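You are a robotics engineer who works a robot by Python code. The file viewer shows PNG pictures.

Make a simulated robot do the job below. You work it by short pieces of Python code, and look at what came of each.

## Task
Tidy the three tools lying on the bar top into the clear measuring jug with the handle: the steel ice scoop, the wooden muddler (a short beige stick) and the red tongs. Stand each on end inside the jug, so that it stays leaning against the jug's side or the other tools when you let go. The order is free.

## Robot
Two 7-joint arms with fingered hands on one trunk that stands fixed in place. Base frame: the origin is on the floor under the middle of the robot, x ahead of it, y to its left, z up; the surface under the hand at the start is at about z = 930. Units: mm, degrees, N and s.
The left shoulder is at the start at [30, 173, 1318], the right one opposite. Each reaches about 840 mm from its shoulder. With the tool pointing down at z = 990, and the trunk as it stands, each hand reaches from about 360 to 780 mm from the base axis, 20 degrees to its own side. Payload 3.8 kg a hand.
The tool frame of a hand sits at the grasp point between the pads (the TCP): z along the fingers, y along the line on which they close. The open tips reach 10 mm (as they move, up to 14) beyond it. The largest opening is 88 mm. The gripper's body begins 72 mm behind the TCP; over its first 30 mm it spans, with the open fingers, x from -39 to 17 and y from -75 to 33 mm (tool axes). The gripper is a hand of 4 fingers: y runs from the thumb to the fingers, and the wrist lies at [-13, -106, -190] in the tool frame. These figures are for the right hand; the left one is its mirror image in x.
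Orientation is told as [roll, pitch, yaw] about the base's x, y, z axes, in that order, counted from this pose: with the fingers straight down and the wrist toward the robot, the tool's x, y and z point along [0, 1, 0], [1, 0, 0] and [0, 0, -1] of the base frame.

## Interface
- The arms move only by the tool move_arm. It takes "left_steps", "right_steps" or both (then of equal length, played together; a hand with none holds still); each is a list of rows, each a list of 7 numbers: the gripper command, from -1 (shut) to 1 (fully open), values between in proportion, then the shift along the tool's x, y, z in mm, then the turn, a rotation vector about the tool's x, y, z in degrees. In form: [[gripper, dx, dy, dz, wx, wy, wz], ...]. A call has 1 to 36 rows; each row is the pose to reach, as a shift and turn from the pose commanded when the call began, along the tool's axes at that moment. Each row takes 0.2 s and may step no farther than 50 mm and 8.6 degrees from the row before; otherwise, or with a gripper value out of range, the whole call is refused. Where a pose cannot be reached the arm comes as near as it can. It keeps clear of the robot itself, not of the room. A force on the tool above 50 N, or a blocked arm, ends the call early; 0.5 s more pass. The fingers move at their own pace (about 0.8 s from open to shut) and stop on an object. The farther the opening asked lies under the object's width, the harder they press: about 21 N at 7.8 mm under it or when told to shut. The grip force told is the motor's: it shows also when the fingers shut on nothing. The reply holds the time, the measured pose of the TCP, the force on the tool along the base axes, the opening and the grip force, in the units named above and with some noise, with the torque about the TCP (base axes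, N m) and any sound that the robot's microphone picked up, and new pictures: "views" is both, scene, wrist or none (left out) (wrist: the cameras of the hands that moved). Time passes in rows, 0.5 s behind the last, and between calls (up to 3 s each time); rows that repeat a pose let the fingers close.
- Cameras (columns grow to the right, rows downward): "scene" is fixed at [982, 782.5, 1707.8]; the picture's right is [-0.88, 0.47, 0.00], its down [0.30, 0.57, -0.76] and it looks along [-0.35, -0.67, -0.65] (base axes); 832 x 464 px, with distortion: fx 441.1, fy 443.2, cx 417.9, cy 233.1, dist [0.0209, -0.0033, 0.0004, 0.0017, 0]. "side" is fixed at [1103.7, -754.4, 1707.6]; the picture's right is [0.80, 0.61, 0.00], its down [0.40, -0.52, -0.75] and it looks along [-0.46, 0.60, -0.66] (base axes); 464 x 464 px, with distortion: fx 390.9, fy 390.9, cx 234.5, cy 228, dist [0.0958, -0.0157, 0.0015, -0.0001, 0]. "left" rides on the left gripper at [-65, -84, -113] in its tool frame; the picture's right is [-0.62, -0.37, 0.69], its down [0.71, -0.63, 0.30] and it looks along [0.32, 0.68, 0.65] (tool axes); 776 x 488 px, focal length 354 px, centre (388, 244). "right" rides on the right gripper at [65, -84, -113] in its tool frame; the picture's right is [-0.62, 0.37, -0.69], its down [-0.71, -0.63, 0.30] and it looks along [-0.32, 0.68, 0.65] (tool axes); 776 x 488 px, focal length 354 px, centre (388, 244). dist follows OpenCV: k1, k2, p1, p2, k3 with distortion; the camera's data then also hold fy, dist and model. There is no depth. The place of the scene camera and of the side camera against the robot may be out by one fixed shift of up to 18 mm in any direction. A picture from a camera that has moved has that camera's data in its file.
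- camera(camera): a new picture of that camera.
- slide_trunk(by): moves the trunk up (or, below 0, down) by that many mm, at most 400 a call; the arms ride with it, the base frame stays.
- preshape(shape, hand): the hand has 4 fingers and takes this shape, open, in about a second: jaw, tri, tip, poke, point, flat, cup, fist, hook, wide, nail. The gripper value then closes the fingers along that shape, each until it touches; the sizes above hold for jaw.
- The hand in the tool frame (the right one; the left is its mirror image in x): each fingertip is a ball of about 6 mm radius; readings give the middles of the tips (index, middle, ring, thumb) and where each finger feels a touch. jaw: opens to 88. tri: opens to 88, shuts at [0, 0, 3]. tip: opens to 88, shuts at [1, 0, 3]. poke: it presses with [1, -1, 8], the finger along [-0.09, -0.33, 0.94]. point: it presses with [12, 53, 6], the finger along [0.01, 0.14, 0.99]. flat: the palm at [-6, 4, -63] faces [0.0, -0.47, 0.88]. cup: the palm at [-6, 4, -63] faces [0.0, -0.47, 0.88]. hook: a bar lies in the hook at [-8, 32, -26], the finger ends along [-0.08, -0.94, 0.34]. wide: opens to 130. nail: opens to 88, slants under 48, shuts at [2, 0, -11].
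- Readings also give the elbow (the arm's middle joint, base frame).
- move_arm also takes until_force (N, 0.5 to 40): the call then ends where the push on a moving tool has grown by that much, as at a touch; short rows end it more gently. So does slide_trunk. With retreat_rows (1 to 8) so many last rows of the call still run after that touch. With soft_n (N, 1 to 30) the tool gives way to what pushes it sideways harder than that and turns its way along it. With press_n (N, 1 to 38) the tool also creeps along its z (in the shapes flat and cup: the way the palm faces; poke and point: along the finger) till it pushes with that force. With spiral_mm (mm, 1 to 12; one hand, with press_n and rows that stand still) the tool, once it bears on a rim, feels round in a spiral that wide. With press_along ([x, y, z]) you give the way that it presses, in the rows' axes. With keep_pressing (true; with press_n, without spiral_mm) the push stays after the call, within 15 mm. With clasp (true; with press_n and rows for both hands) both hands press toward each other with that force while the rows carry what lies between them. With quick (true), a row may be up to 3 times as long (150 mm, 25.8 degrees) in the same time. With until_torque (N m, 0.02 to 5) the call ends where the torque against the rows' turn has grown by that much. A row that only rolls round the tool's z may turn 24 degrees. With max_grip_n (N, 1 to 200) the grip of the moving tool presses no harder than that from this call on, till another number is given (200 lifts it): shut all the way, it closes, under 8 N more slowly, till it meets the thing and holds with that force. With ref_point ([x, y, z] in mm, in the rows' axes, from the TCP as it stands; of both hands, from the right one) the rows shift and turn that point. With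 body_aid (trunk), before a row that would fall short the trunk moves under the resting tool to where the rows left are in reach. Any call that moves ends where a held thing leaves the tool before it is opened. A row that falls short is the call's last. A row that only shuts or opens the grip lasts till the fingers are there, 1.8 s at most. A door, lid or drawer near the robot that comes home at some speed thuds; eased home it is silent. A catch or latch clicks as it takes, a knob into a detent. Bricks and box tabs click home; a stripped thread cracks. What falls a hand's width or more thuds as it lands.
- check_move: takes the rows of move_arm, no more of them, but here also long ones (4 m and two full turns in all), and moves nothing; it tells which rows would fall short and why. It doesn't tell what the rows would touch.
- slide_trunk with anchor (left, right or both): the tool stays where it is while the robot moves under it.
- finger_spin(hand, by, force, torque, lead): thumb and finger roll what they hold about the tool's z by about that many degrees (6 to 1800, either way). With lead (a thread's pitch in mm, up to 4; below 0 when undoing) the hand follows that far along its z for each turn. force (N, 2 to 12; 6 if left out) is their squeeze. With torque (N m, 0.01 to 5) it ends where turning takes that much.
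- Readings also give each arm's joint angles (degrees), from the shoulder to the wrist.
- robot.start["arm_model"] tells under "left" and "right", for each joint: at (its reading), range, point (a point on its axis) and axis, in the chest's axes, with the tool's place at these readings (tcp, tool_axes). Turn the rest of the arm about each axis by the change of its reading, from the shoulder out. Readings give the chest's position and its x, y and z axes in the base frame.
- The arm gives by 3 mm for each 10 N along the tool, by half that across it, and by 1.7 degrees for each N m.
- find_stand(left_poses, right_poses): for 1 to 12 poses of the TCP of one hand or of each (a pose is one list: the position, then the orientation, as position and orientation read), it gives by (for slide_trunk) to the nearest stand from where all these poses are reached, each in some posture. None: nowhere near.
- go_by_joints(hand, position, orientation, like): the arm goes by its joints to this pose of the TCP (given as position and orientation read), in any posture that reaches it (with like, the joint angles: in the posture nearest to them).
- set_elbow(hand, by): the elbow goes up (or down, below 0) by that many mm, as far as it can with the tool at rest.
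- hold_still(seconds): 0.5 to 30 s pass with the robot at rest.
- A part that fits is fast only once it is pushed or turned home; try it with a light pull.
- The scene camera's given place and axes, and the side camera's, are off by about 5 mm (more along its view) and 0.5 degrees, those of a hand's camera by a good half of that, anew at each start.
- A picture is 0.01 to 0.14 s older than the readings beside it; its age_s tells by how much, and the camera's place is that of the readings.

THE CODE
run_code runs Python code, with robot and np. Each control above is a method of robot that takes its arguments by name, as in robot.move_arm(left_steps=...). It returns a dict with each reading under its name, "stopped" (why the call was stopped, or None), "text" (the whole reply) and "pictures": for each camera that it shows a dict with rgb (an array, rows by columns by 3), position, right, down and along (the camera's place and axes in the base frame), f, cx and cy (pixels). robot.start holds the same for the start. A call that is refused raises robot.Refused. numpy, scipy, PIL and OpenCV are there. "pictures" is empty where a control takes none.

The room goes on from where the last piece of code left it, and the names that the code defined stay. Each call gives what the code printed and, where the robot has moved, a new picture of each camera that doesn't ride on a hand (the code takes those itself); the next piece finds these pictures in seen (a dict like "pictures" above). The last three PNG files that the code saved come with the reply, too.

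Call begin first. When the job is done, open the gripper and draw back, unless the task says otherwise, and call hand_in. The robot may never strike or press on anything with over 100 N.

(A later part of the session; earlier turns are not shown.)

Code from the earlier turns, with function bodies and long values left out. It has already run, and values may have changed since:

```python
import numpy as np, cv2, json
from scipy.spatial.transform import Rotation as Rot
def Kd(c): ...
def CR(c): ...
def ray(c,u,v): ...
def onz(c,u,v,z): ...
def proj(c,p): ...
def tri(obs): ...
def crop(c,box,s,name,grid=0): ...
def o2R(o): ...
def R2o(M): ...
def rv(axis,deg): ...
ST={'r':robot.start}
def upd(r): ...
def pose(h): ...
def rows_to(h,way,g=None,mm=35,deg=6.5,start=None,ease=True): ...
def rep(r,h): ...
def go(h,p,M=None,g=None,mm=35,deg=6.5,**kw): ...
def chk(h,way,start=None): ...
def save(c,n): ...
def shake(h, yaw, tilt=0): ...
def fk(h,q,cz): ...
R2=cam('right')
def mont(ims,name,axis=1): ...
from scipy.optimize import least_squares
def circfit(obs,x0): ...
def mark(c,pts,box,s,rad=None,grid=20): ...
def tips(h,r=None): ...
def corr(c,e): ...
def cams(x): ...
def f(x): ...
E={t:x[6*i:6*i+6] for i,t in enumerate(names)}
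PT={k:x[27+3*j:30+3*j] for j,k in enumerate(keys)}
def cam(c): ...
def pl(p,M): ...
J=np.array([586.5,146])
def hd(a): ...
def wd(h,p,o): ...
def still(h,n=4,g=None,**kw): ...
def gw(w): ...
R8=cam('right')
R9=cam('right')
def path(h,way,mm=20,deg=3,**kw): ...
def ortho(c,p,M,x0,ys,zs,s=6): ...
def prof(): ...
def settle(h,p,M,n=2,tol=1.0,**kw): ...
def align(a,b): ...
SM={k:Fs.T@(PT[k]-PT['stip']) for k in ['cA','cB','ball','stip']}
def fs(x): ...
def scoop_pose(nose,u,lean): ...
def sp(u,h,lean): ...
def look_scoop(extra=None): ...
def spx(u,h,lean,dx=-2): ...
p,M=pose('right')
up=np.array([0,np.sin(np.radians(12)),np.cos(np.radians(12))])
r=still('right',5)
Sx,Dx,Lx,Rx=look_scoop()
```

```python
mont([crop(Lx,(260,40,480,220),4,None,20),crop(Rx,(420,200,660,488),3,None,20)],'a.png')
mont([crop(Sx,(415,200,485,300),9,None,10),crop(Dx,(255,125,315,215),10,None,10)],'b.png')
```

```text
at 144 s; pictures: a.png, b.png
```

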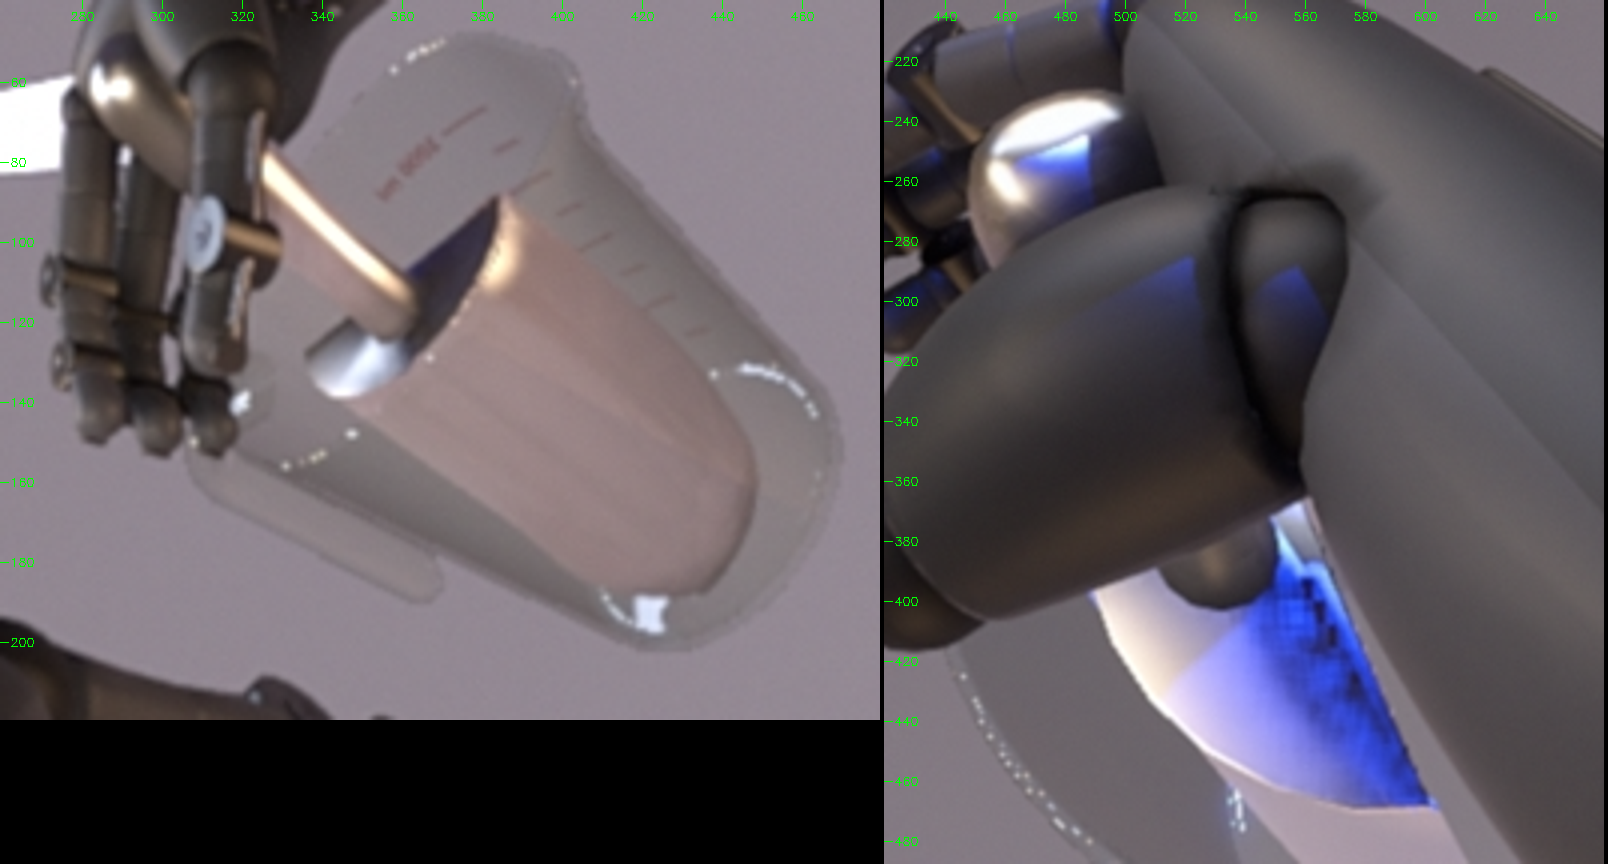

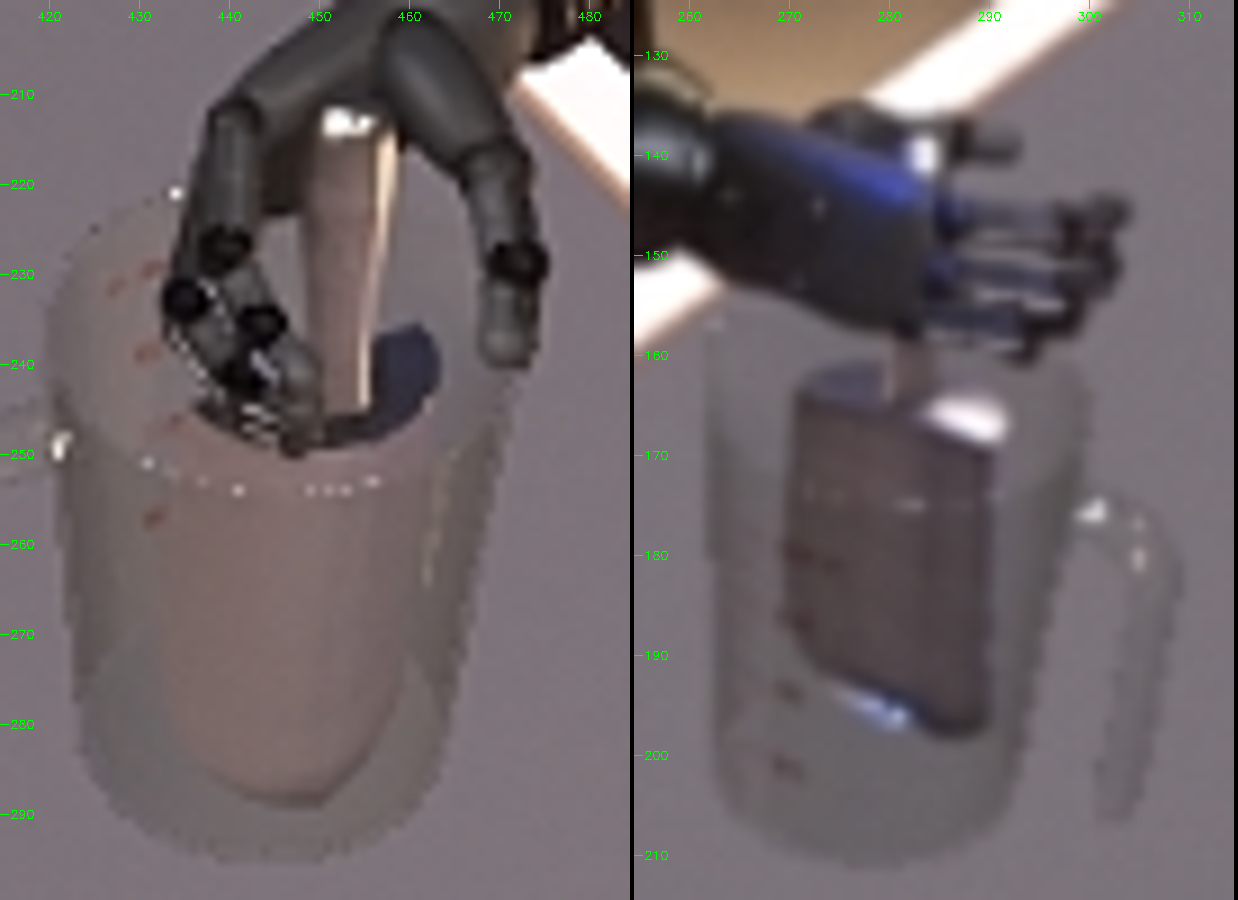

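```python
def fit_scoop(ob,x0):
    def fs(x):
        Rm=Rot.from_rotvec(x[3:]).as_matrix()
        return np.concatenate([(proj(c,x[:3]+Rm@SM[k])[0]-[u,v])/s for c,k,u,v,s in ob])
    so=least_squares(fs,x0); Rm=Rot.from_rotvec(so.x[3:]).as_matrix()
    print('res',so.fun); print('nose rel',so.x[:3]-[J[0],J[1],935],'axis lean deg',np.degrees(np.arcsin(Rm[:2,2])),'convex heading',np.degrees(np.arctan2(Rm[1,0],Rm[0,0])))
    print({k:so.x[:3]+Rm@SM[k]-[J[0],J[1],935] for k in SM})
    return so.x[:3],Rm
ob=[(Lx,'cB',384.5,88,1),(Lx,'cA',335.5,128.5,1),(Lx,'ball',292,63,2),(Rx,'cB',604,468.5,3),(Rx,'ball',484,266,4),(Sx,'cB',460.5,235.5,.7),(Sx,'cA',435.5,244.5,.7),(Sx,'ball',453.5,214,.8),(Dx,'cB',270.7,163.5,.7),(Dx,'cA',290.5,169.5,.7),(Dx,'stip',281,196.3,1.5)]
ns,Rs=fit_scoop(ob,[586,170,935,0,0,1.57])
p,M=pose('right')
for a in (150,165,180,195,210):
    q=ns+Rs@np.array([-23.3+(209.5-a)*0.11,-1.2,a]); print(a,M.T@(q-p))
```

```text
res [ 1.2 -1.4  1.7 -0.8  1.9 -1.6 -1.4 -2.2 -1.1 -0.8 -0.1 -0.1 -0.7  1.2  0.  -0.   0.1  0.1  0.5 -0.5  0.7  0.5]
nose rel [-2.3 27.4 -1.1] axis lean deg [-2.8  2.1] convex heading 94.59389203543806
{'cA': array([ 30.5,   7.1, 132.2]), 'cB': array([-38.7,   1.4, 129. ]), 'ball': array([ -9.6,  12.1, 209. ]), 'stip': array([-2.3, 27.4, -1.1])}
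150 [-46.7   5.3 -40.9]
165 [-32.5   3.3 -45.5]
180 [-18.3   1.3 -50.2]
195 [ -4.1  -0.7 -54.8]
210 [ 10.1  -2.7 -59.5]
at 144 s; pictures: none, as the robot has not moved
```

```python
still('right',2,g=gw(46))
p,M=pose('right')
r=go('right',p+[-2,-60,0],M,mm=4,until_force=2.5)
Ra=cam('right')
if not r['stopped']:
    r=go('right',p+[-4,-100,0],M,mm=3,until_force=2.5)
Sx,Dx,Lx,Rx=cam('scene'),cam('side'),cam('left'),cam('right')
mont([crop(Lx,(260,0,480,220),4,None,20),crop(Rx,(300,150,700,488),2,None,20)],'a.png')
mont([crop(Sx,(395,180,485,300),8,None,10),crop(Dx,(235,125,315,215),10,None,10)],'b.png')
```

```text
right stop: None | p [593.9, 210.9, 1120.6] o [76.5, 6.7, -17.9] F [0.2, 0.0, 0.8] T [-0.01, 0.01, 0.01] w 43.6 gf 0.0
right stop: None | p [591.5, 148.3, 1121.9] o [76.5, 6.5, -17.9] F [0.5, -0.2, -0.1] T [0.02, -0.02, -0.01] w 43.6 gf 0.1
right stop: None | p [588.7, 114.0, 1120.1] o [76.5, 6.8, -17.9] F [0.4, 0.5, -0.1] T [0.04, -0.01, -0.01] w 43.6 gf 0.1
at 152 s; pictures: scene, side, a.png, b.png
```

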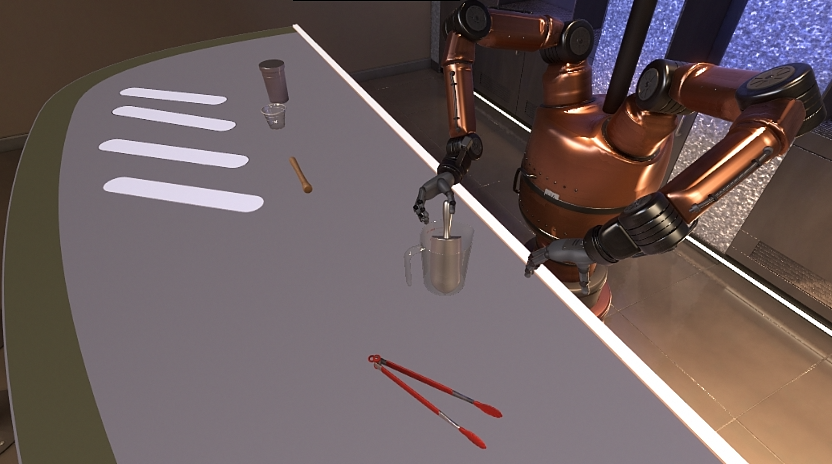

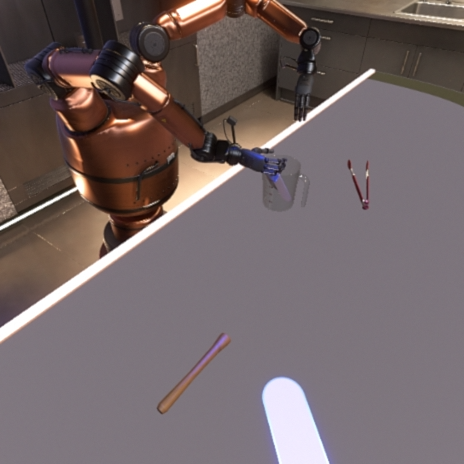

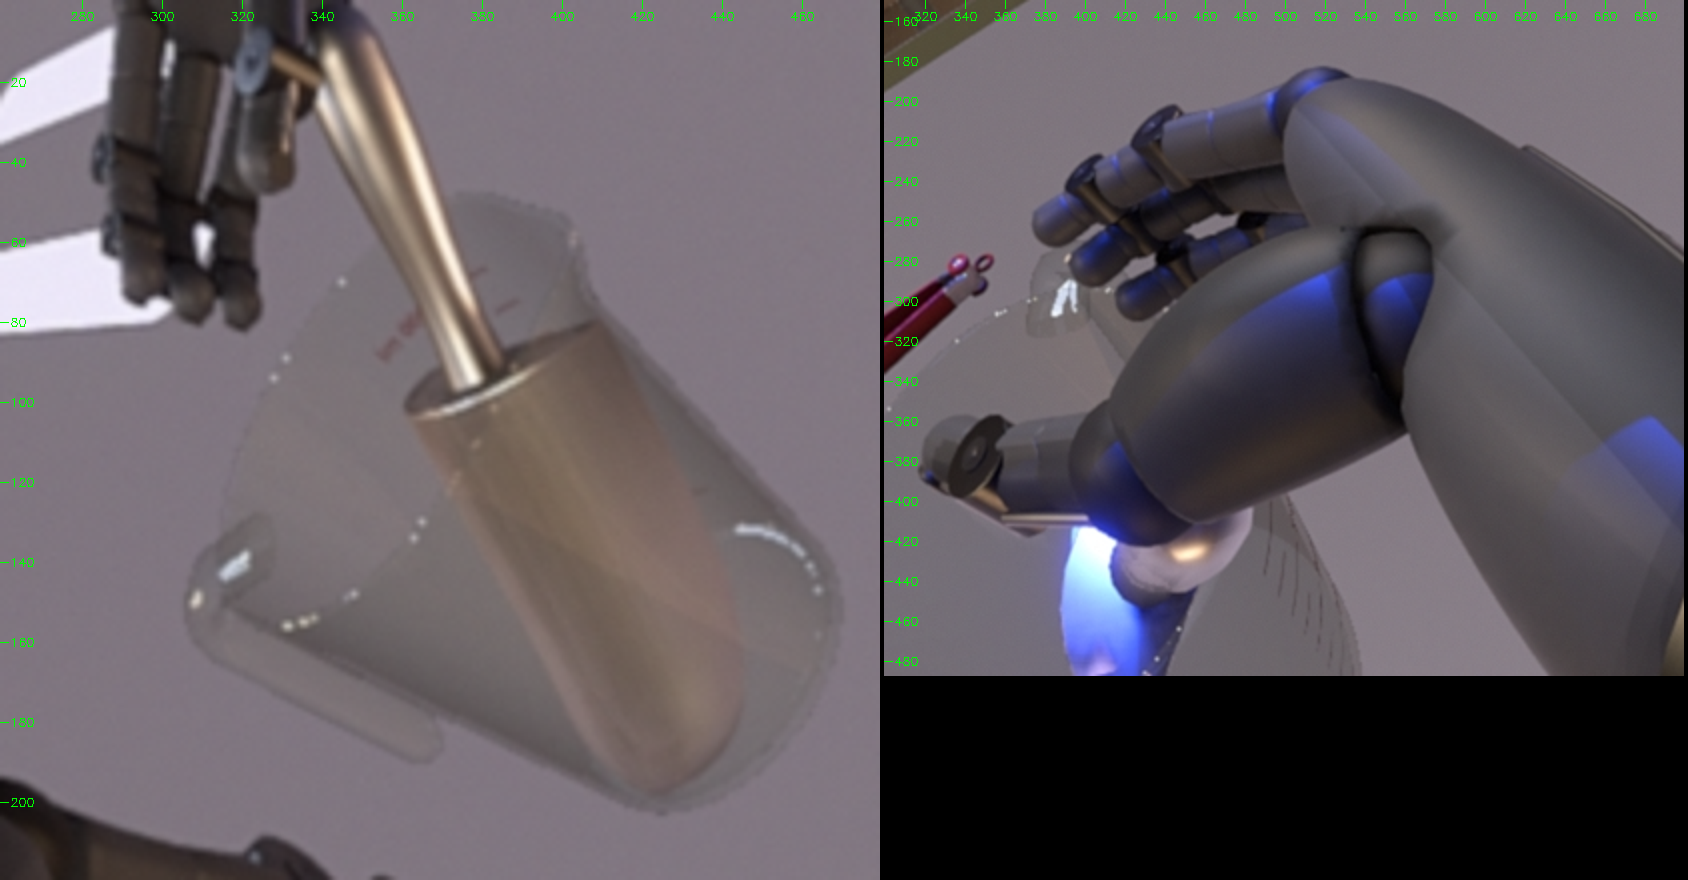

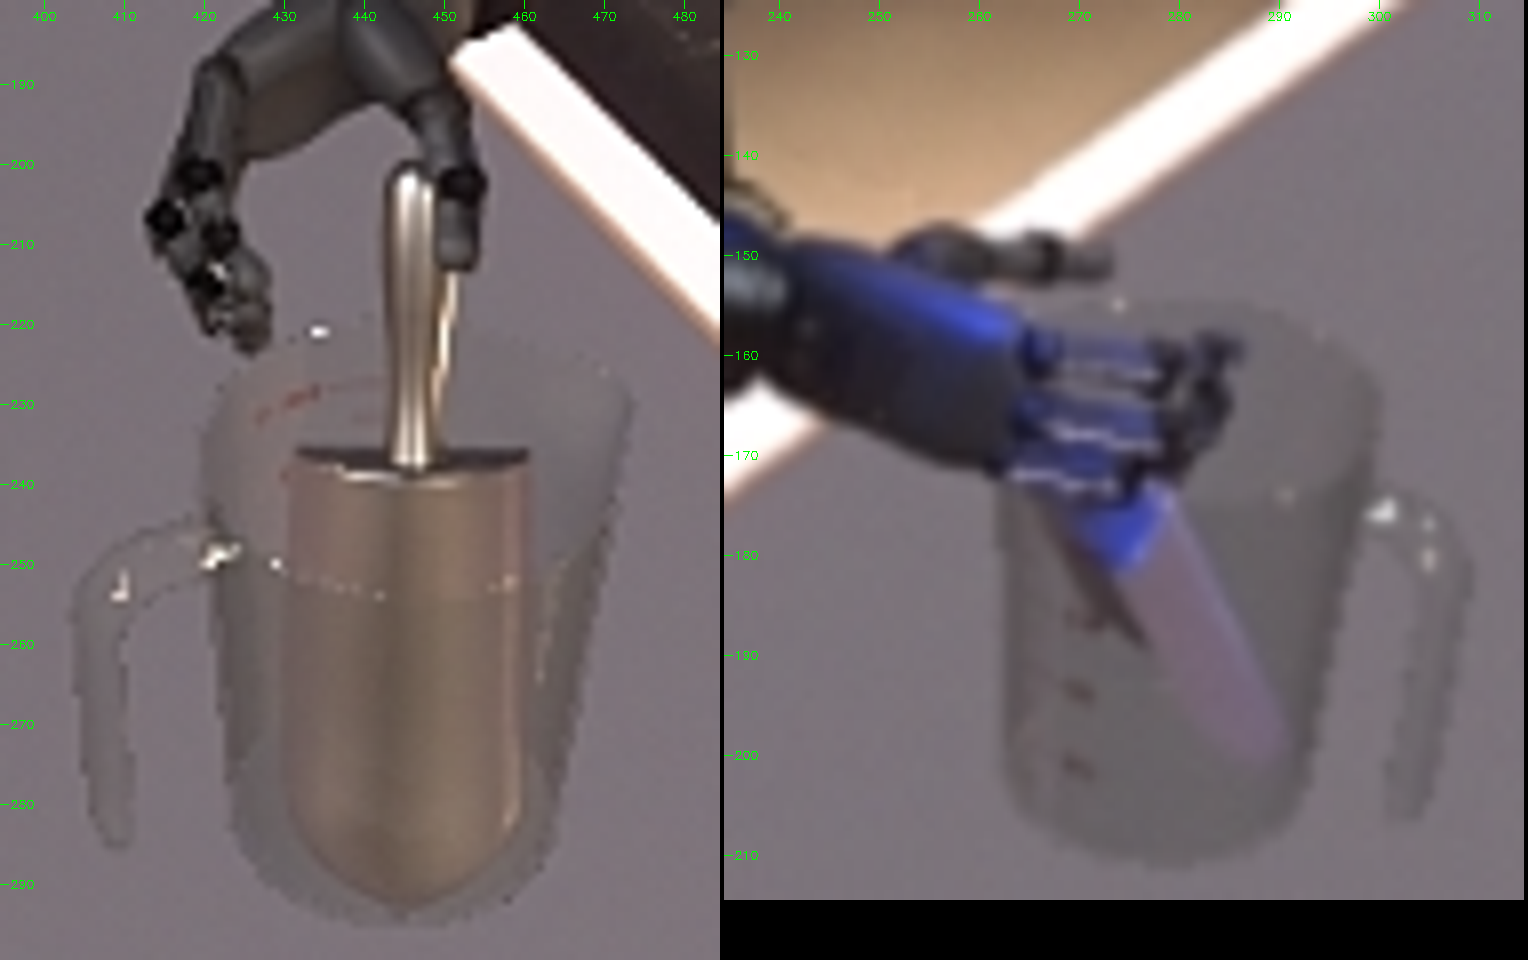

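```python
p,M=pose('right')
r=go('right',p+[0,0,70],M,mm=6,until_force=2.5)
r=go('right',[520,-60,1260],[0,0,50])
Rx=cam('right')
go('left',[500,260,1220],[0,0,-30]); Lx=cam('left')
Sx,Dx=cam('scene'),cam('side')
mont([crop(Lx,(330,60,630,330),3,None,20),crop(Rx,(130,60,430,330),3,None,20)],'a.png')
mont([crop(Sx,(395,180,485,300),8,None,10),crop(Dx,(235,125,315,215),10,None,10)],'b.png')
```

```text
right stop: None | p [590.7, 114.6, 1189.5] o [76.5, 6.8, -17.9] F [0.0, 0.2, 0.7] T [-0.02, 0.01, 0.0] w 43.6 gf 0.0
right stop: None | p [518.9, -62.8, 1260.8] o [0.1, 0.1, 50.2] F [-0.1, 0.1, -0.4] T [0.0, 0.01, 0.0] w 44.1 gf 0.0
left stop: None | p [497.6, 261.6, 1216.5] o [0.1, 0.0, -30.1] F [-1.3, -0.5, -0.2] T [-0.01, 0.0, 0.01] w 87.6 gf 0.1
at 160 s; pictures: scene, side, a.png, b.png
```

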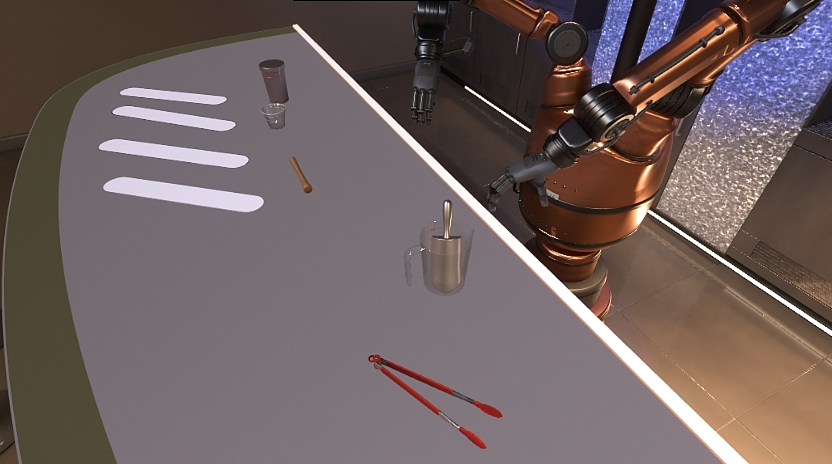

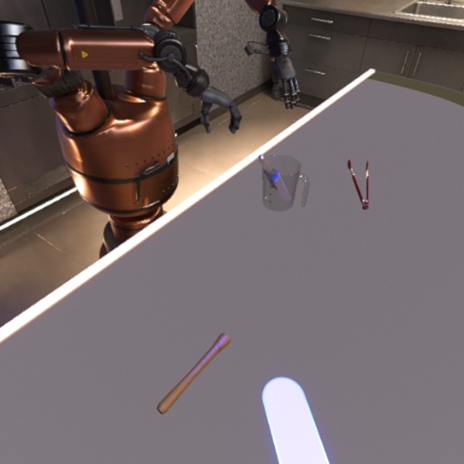

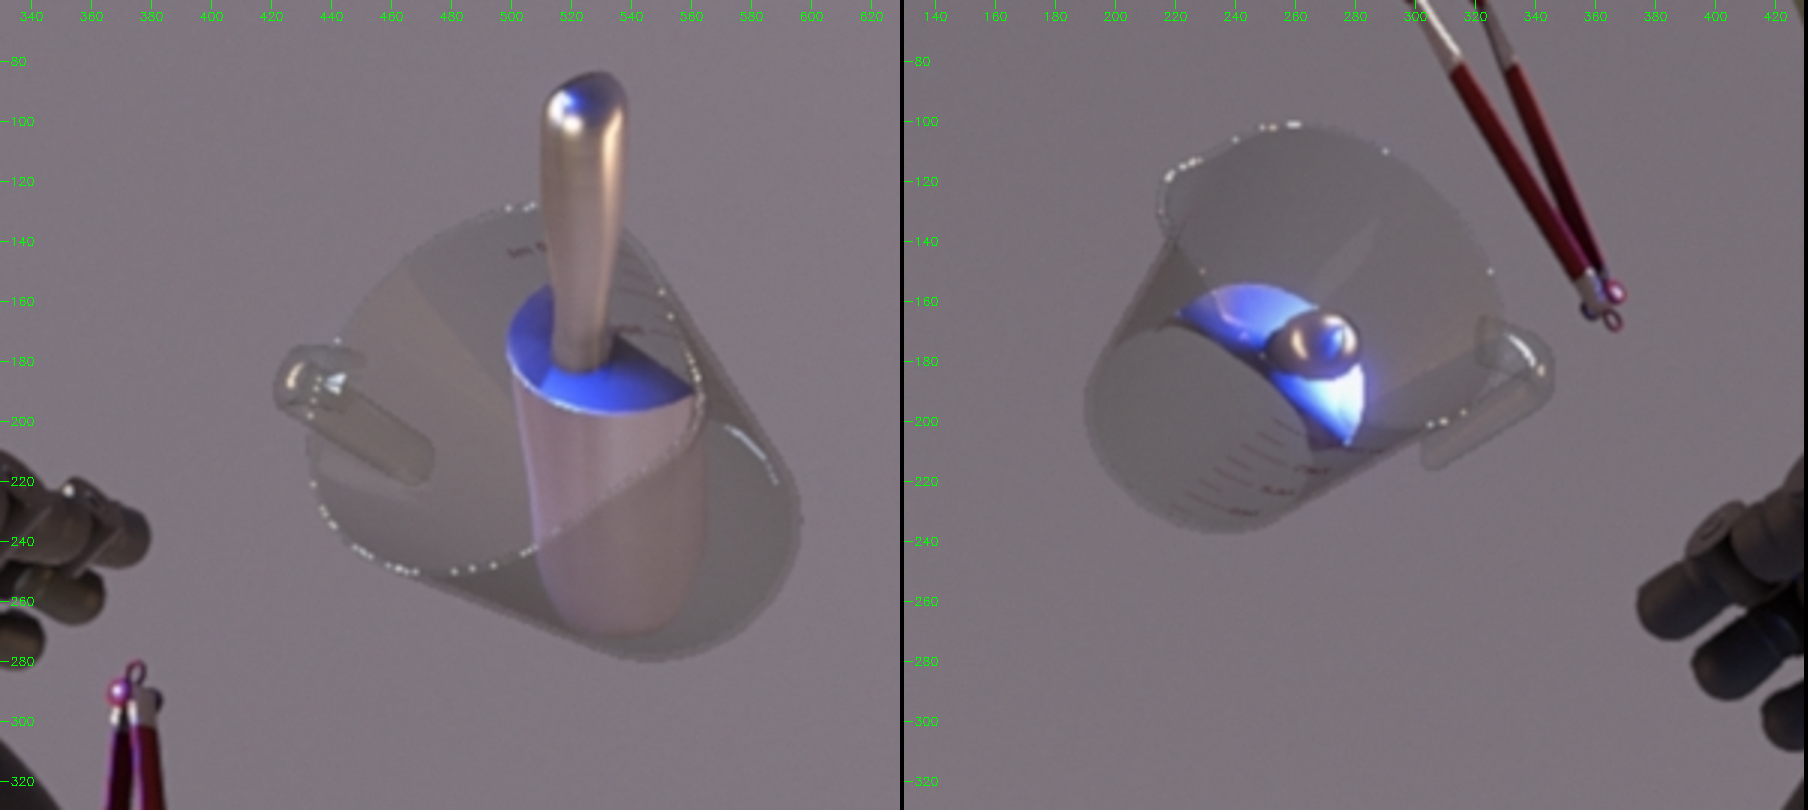

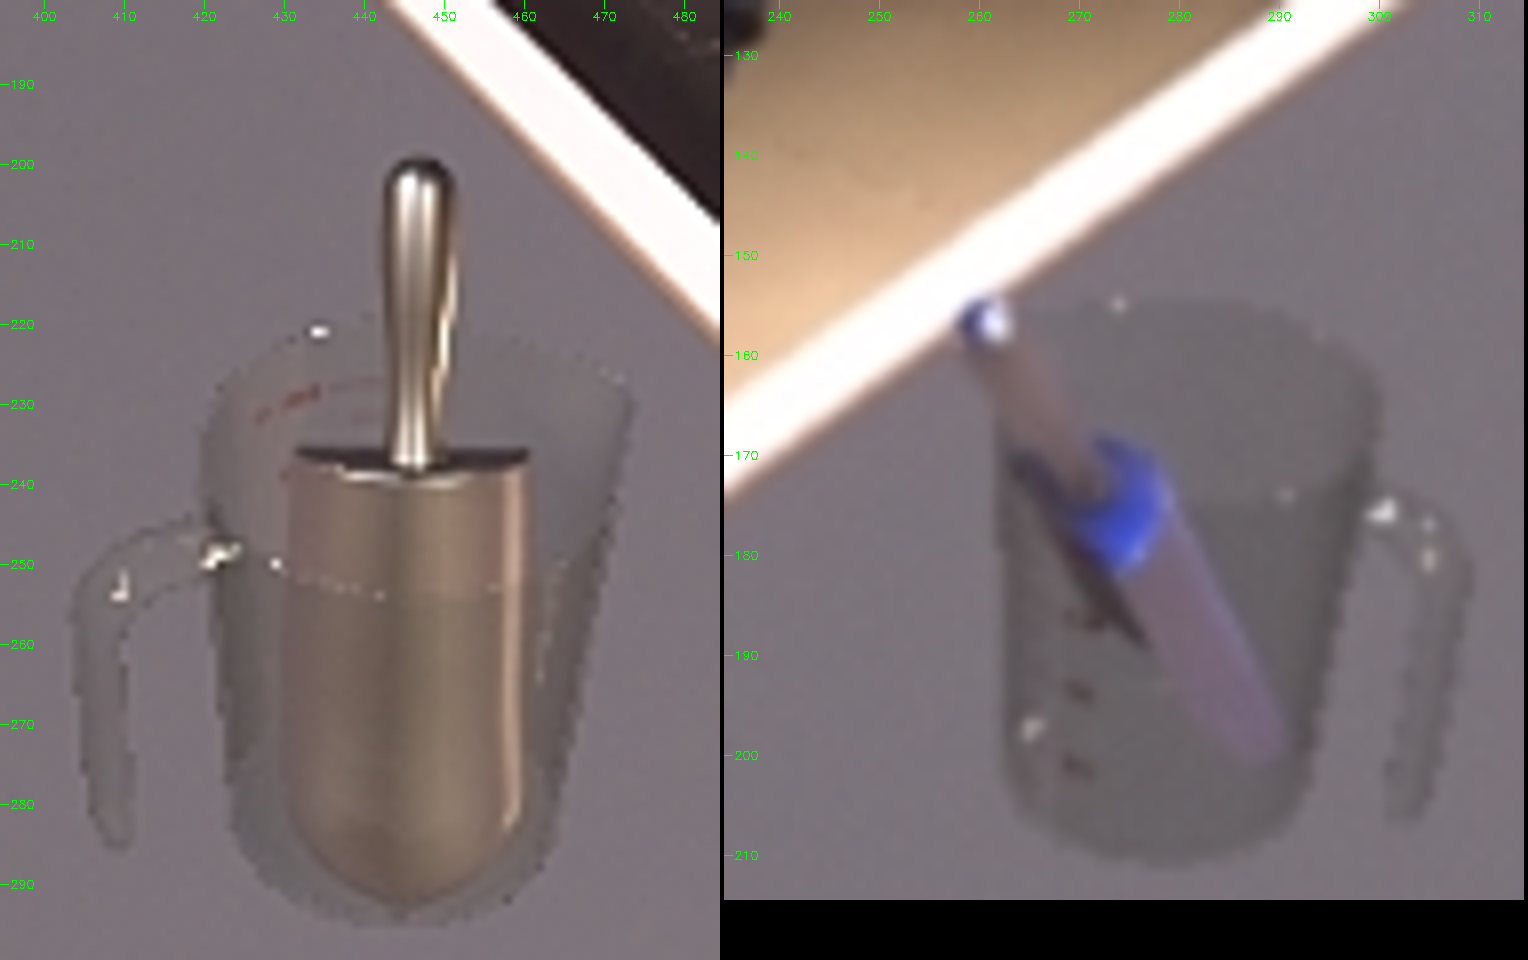

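```python
print('trunk handle',tri([(Sx,514,180),(Dx,137,190)]),tri([(Sx,520,168),(Dx,157,164)]),'label',tri([(Sx,551,194),(Dx,170,157)]))
print('bar edge',onz(R8 ,197,100,930),onz(R8,180,400,930),onz(R8,168,400,930))
print('cabinet handle',tri([(R8,78,288),(R9,74,296),(corr(R2,E['right']),48,311)]))
go('left',[500,430,1350],[0,0,10])
go('right',[520,-280,1350],[0,0,0])
print(ST['r']['left_elbow'],ST['r']['right_elbow'])
mont([crop(Sx,(480,100,700,330),4,None,20),crop(Dx,(40,80,220,280),4,None,20)],'b.png')
```

```text
trunk handle (array([ 189.5, -107.9,  952.5]), array([1.4, 1.4])) (array([ 233.4,  -44.2, 1041.6]), array([1.8, 1.8])) label (array([ 191.8,   53.6, 1002.7]), array([1., 1.]))
bar edge [344.9 -75.3 930. ] [ 344.4 -196.2  930. ] [ 340.9 -195.6  930. ]
cabinet handle (array([ 329. , -110.6,  719.9]), array([1. , 0.8, 0.3]))
left stop: None | p [501.2, 427.9, 1352.3] o [-0.2, 0.2, 9.8] F [0.5, 0.7, 0.4] T [-0.01, -0.05, 0.0] w 87.6 gf 0.0
right stop: None | p [521.7, -280.0, 1348.2] o [0.4, 0.3, 0.1] F [0.1, -1.2, -0.5] T [0.01, 0.02, 0.03] w 44.1 gf 0.0
[111.2, 328.8, 1586.8] [126.4, -379.1, 1547.5]
at 164 s; pictures: scene, side, b.png
```

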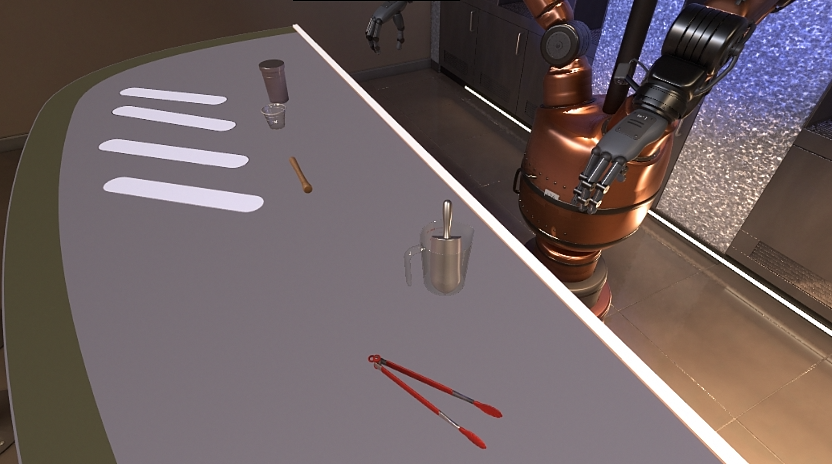

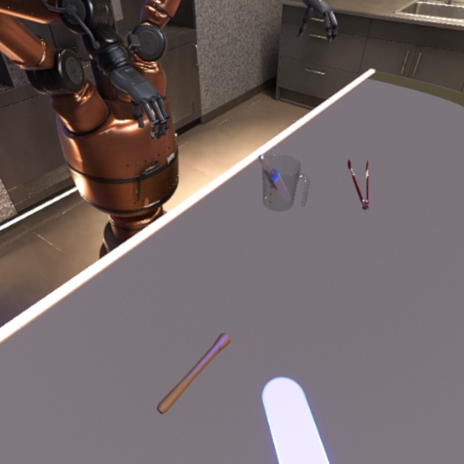

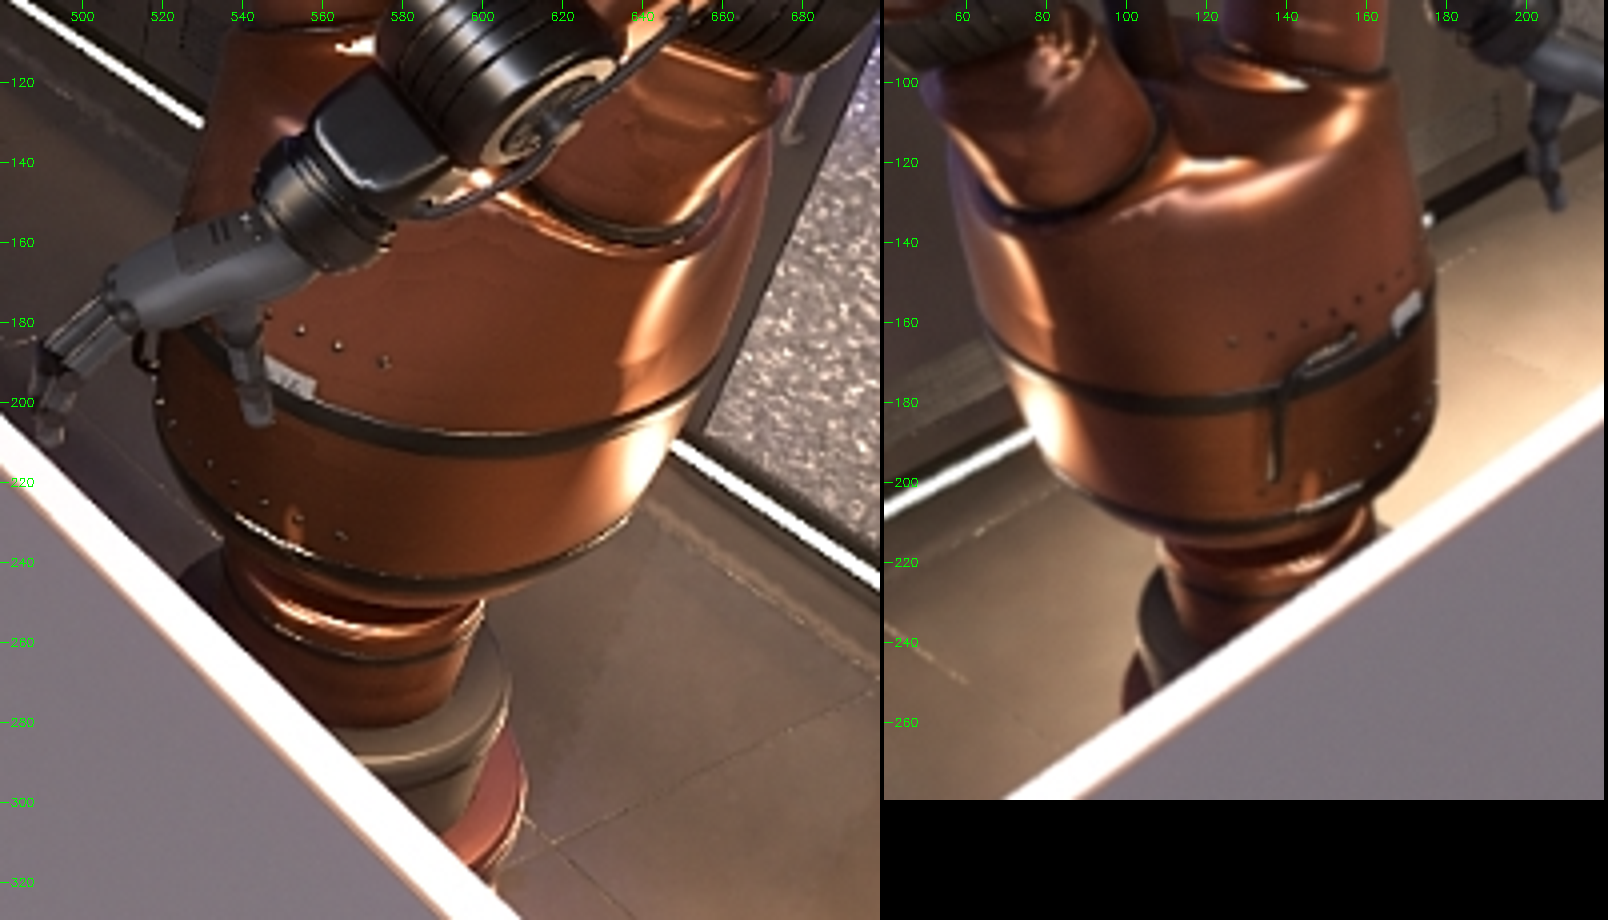

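```python
r=upd(robot.slide_trunk(by=-220)); rep(r,'left'); rep(r,'right'); print(r['left_elbow'],r['right_elbow'],r['chest position'])
for pit in [10,14,18]:
    print('tong',pit,wd('left',[738,434,945],[0,-pit,30]),end=' ')
    chk('left',[([738,434,1010],[0,-pit,30]),([738,434,945],[0,-pit,30])])
for pit,ro in [(20,0),(25,0),(30,0),(20,-12),(25,-12)]:
    print('mud',pit,ro,wd('right',[773,-395,945],[ro,-pit,0]),end=' ')
    chk('right',[([773,-395,1000],[ro,-pit,0]),([773,-395,945],[ro,-pit,0])])
```

```text
left stop: None | p [500.7, 427.8, 1132.3] o [-0.1, 0.1, 9.8] F [0.0, 0.7, -0.3] T [0.03, 0.01, -0.04] w 87.6 gf 0.0
right stop: None | p [521.1, -279.7, 1130.6] o [0.1, 0.1, -0.2] F [0.0, 0.3, -1.1] T [0.0, 0.0, 0.0] w 44.1 gf 0.1
[111.4, 334.2, 1366.2] [124.4, -378.6, 1325.8] [0.1, -0.6, 1095.3]
tong 10 (617.0, 1114) 5 every row is in reach
left fingertips at the last pose, as now bent (base frame): [[782.0, 454.0, 951.0], [776.0, 466.0, 951.0], [768.0, 478.0, 954.0], [695.0, 409.0, 935.0]]
tong 14 (606.0, 1104) 5 every row is in reach
left fingertips at the last pose, as now bent (base frame): [[781.0, 453.0, 955.0], [775.0, 466.0, 954.0], [768.0, 478.0, 957.0], [695.0, 409.0, 932.0]]
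tong 18 (595.0, 1093) 5 every row is in reach
left fingertips at the last pose, as now bent (base frame): [[780.0, 453.0, 958.0], [775.0, 466.0, 957.0], [767.0, 477.0, 960.0], [696.0, 410.0, 928.0]]
mud 20 0 (624.0, 1087) 5 every row is in reach
right fingertips at the last pose, as now bent (base frame): [[801.0, -390.0, 950.0], [801.0, -404.0, 950.0], [800.0, -418.0, 953.0], [747.0, -395.0, 930.0]]
mud 25 0 (613.0, 1072) 5 every row is in reach
right fingertips at the last pose, as now bent (base frame): [[801.0, -390.0, 952.0], [801.0, -404.0, 952.0], [800.0, -418.0, 955.0], [748.0, -395.0, 928.0]]
mud 30 0 (604.0, 1057) 5 every row is in reach
right fingertips at the last pose, as now bent (base frame): [[800.0, -390.0, 955.0], [800.0, -404.0, 955.0], [798.0, -418.0, 957.0], [750.0, -395.0, 926.0]]
mud 20 -12 (611.0, 1086) 5 every row is in reach
right fingertips at the last pose, as now bent (base frame): [[802.0, -391.0, 949.0], [801.0, -405.0, 952.0], [799.0, -418.0, 957.0], [747.0, -396.0, 930.0]]
mud 25 -12 (600.0, 1071) 5 every row is in reach
right fingertips at the last pose, as now bent (base frame): [[801.0, -391.0, 951.0], [800.0, -405.0, 954.0], [797.0, -418.0, 959.0], [748.0, -396.0, 928.0]]
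at 167 s; pictures: scene, side
```

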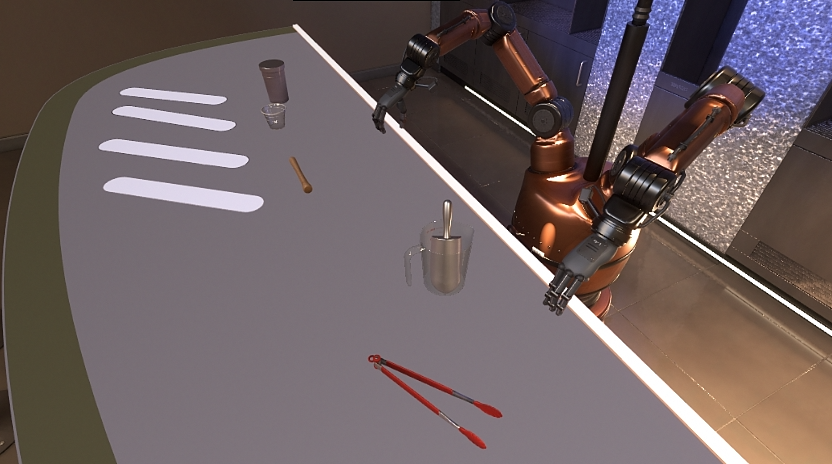

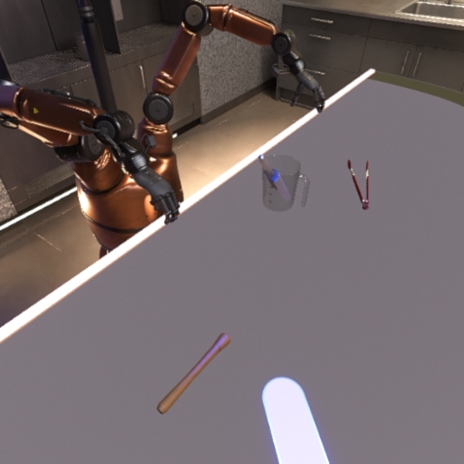

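```python
tc=(PT['k1']+PT['k2'])/2; print(tc)
Mt=o2R([0,-11.5,30.3])
pt=np.array([tc[0]+4,tc[1]-7,947.])
go('left',pt+[-30,0,80],Mt,g=gw(68))
go('left',pt+[0,0,40],Mt,mm=15)
Lx=cam('left')
print(ST['r']['left_elbow'],ST['r']['left_joint angles'],ST['r']['chest position'])
mont([mark(Lx,[PT[k] for k in ['ring','knob','k1','k2','j1','j2','t1','t2']],(200,0,776,488),2)],'a.png')
```

```text
[743.  426.4 948. ]
left stop: None | p [714.3, 419.3, 1025.8] o [0.1, -11.6, 30.3] F [0.0, 0.0, -0.2] T [-0.01, -0.01, 0.0] w 68.5 gf 0.1
left stop: None | p [746.8, 417.3, 989.1] o [0.1, -11.6, 30.3] F [-0.3, -0.1, -0.3] T [0.02, 0.0, -0.02] w 68.5 gf 0.1
[329.0, 281.0, 1160.9] [15.3, 65.9, 3.3, 27.3, -45.6, 37.6, 30.9] [0.1, -0.6, 1095.2]
at 170 s; pictures: scene, side, a.png
```

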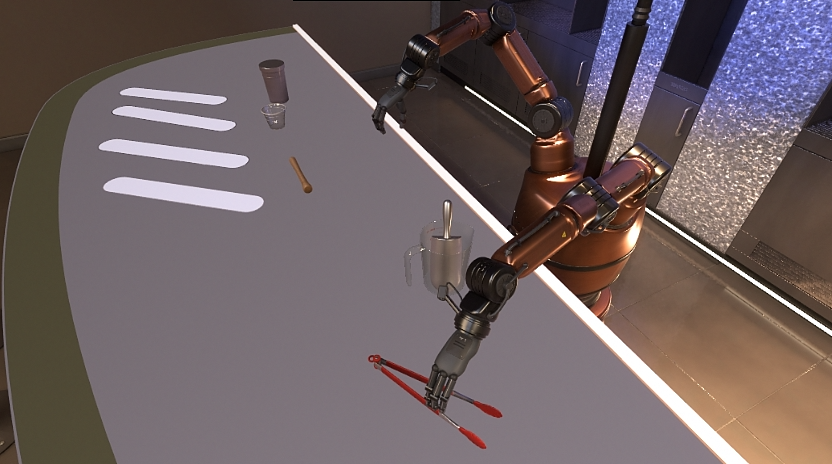

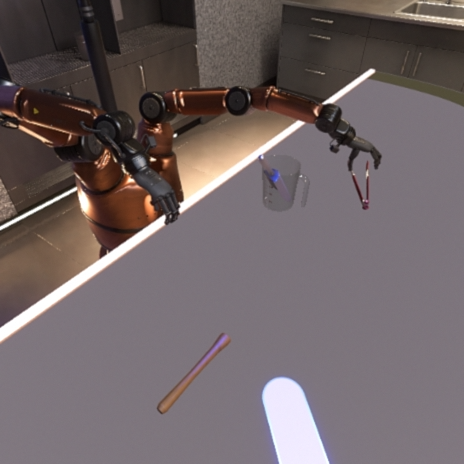

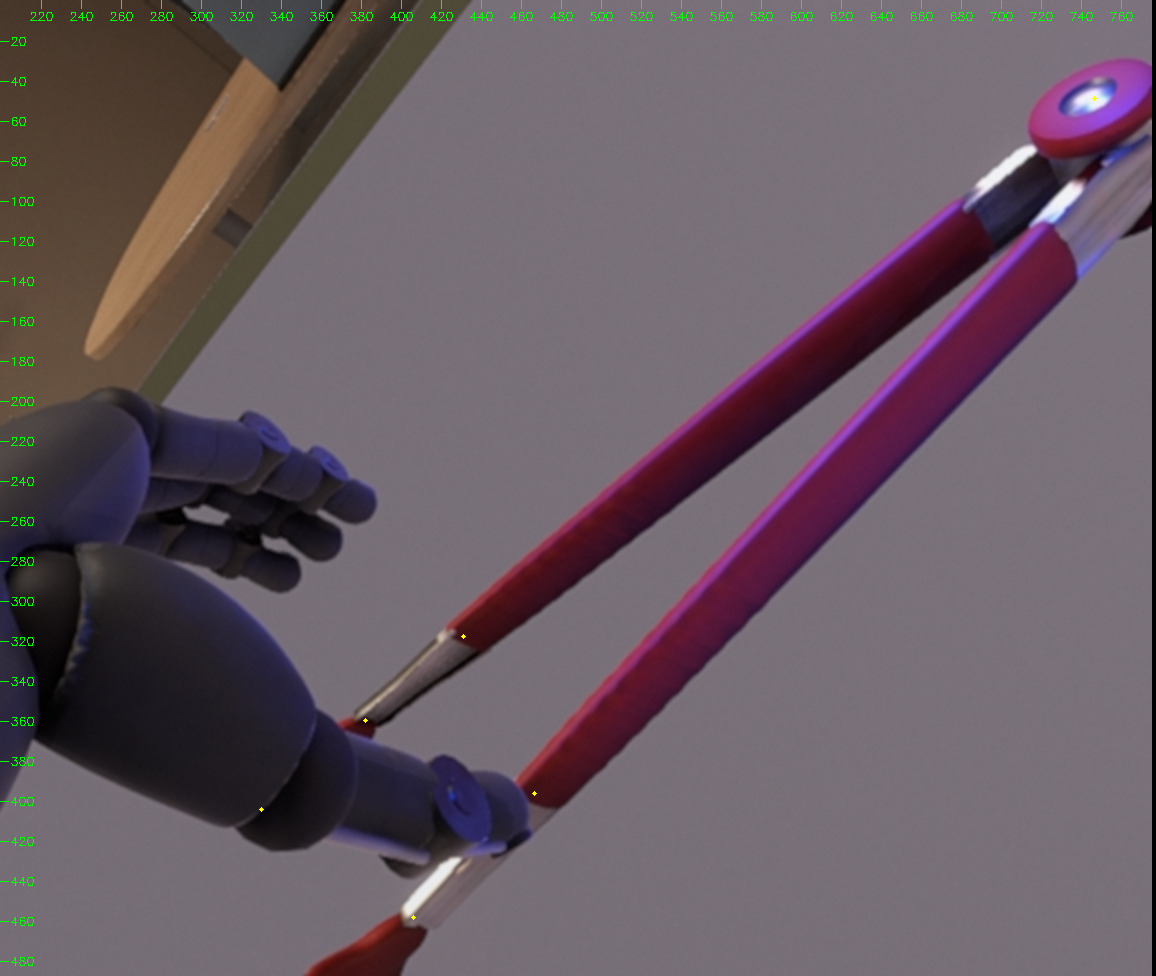

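```python
r=go('left',pt+[0,0,1],Mt,mm=4,until_force=3)
print(tips('left'))
for w in (56,48,42,36):
    r=still('left',3,g=gw(w),max_grip_n=10); print(r['left_fingertips'])
Lx=cam('left'); Sx=cam('scene')
mont([crop(Lx,(200,0,776,488),2,None,20),crop(Sx,(355,320,515,460),4,None,20)],'a.png')
```

```text
left stop: None | p [747.0, 422.4, 946.9] o [-0.1, -11.1, 30.4] F [-0.4, 0.4, 3.1] T [-0.09, 0.13, -0.01] w 68.5 gf 0.1
    left_touch: [-, -, -, [-3.2, -46.0, 9.3]]
[[783.9 438.4 951.2]
 [776.6 450.8 951.3]
 [770.4 462.4 954.5]
 [712.9 402.4 936.5]]
left stop: None | p [747.0, 422.1, 946.4] o [-0.1, -11.0, 30.4] F [1.1, 0.7, 1.5] T [-0.02, 0.03, -0.02] w 58.5 gf 0.0
    left_touch: [-, -, [23.6, 30.7, -1.3], [-3.5, -40.9, 9.6]]
[[-4.4, 33.9, 3.6], [9.5, 33.2, 2.5], [22.8, 35.8, -0.6], [0.8, -37.3, 2.7]]
left stop: None | p [748.5, 422.1, 946.0] o [-0.1, -11.1, 30.4] F [1.2, 0.4, 0.1] T [0.01, 0.01, -0.02] w 38.4 gf 1.6
    left_touch: [[-4.6, 20.2, 2.0], [10.2, 20.9, 1.8], -, [-0.7, -18.6, 3.4]]
[[-5.0, 24.2, 2.9], [8.8, 26.7, 3.0], [22.4, 32.3, 0.2], [-0.5, -24.5, 2.0]]
left stop: None | p [748.4, 422.1, 946.2] o [-0.1, -11.1, 30.4] F [0.4, -0.3, 0.2] T [-0.01, 0.05, -0.02] w 42.7 gf 0.0
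    left_touch: [-, [9.7, 22.6, 2.9], [23.7, 24.8, -0.8], [-0.4, -22.1, 2.4]]
[[-4.4, 27.1, 2.6], [8.8, 27.7, 3.7], [22.6, 28.8, -0.3], [0.2, -28.6, 1.7]]
left stop: None | p [748.6, 422.2, 946.5] o [-0.1, -11.2, 30.4] F [0.9, 1.2, -0.2] T [-0.01, 0.0, 0.01] w 32.3 gf 1.2
    left_touch: [[-5.2, 16.2, 1.6], [10.3, 17.6, 1.4], -, [-0.5, -15.0, 3.3]]
[[-5.3, 21.4, 2.3], [8.9, 22.4, 3.0], [23.2, 25.2, -0.1], [-0.1, -20.6, 1.7]]
at 179 s; pictures: scene, side, a.png
```

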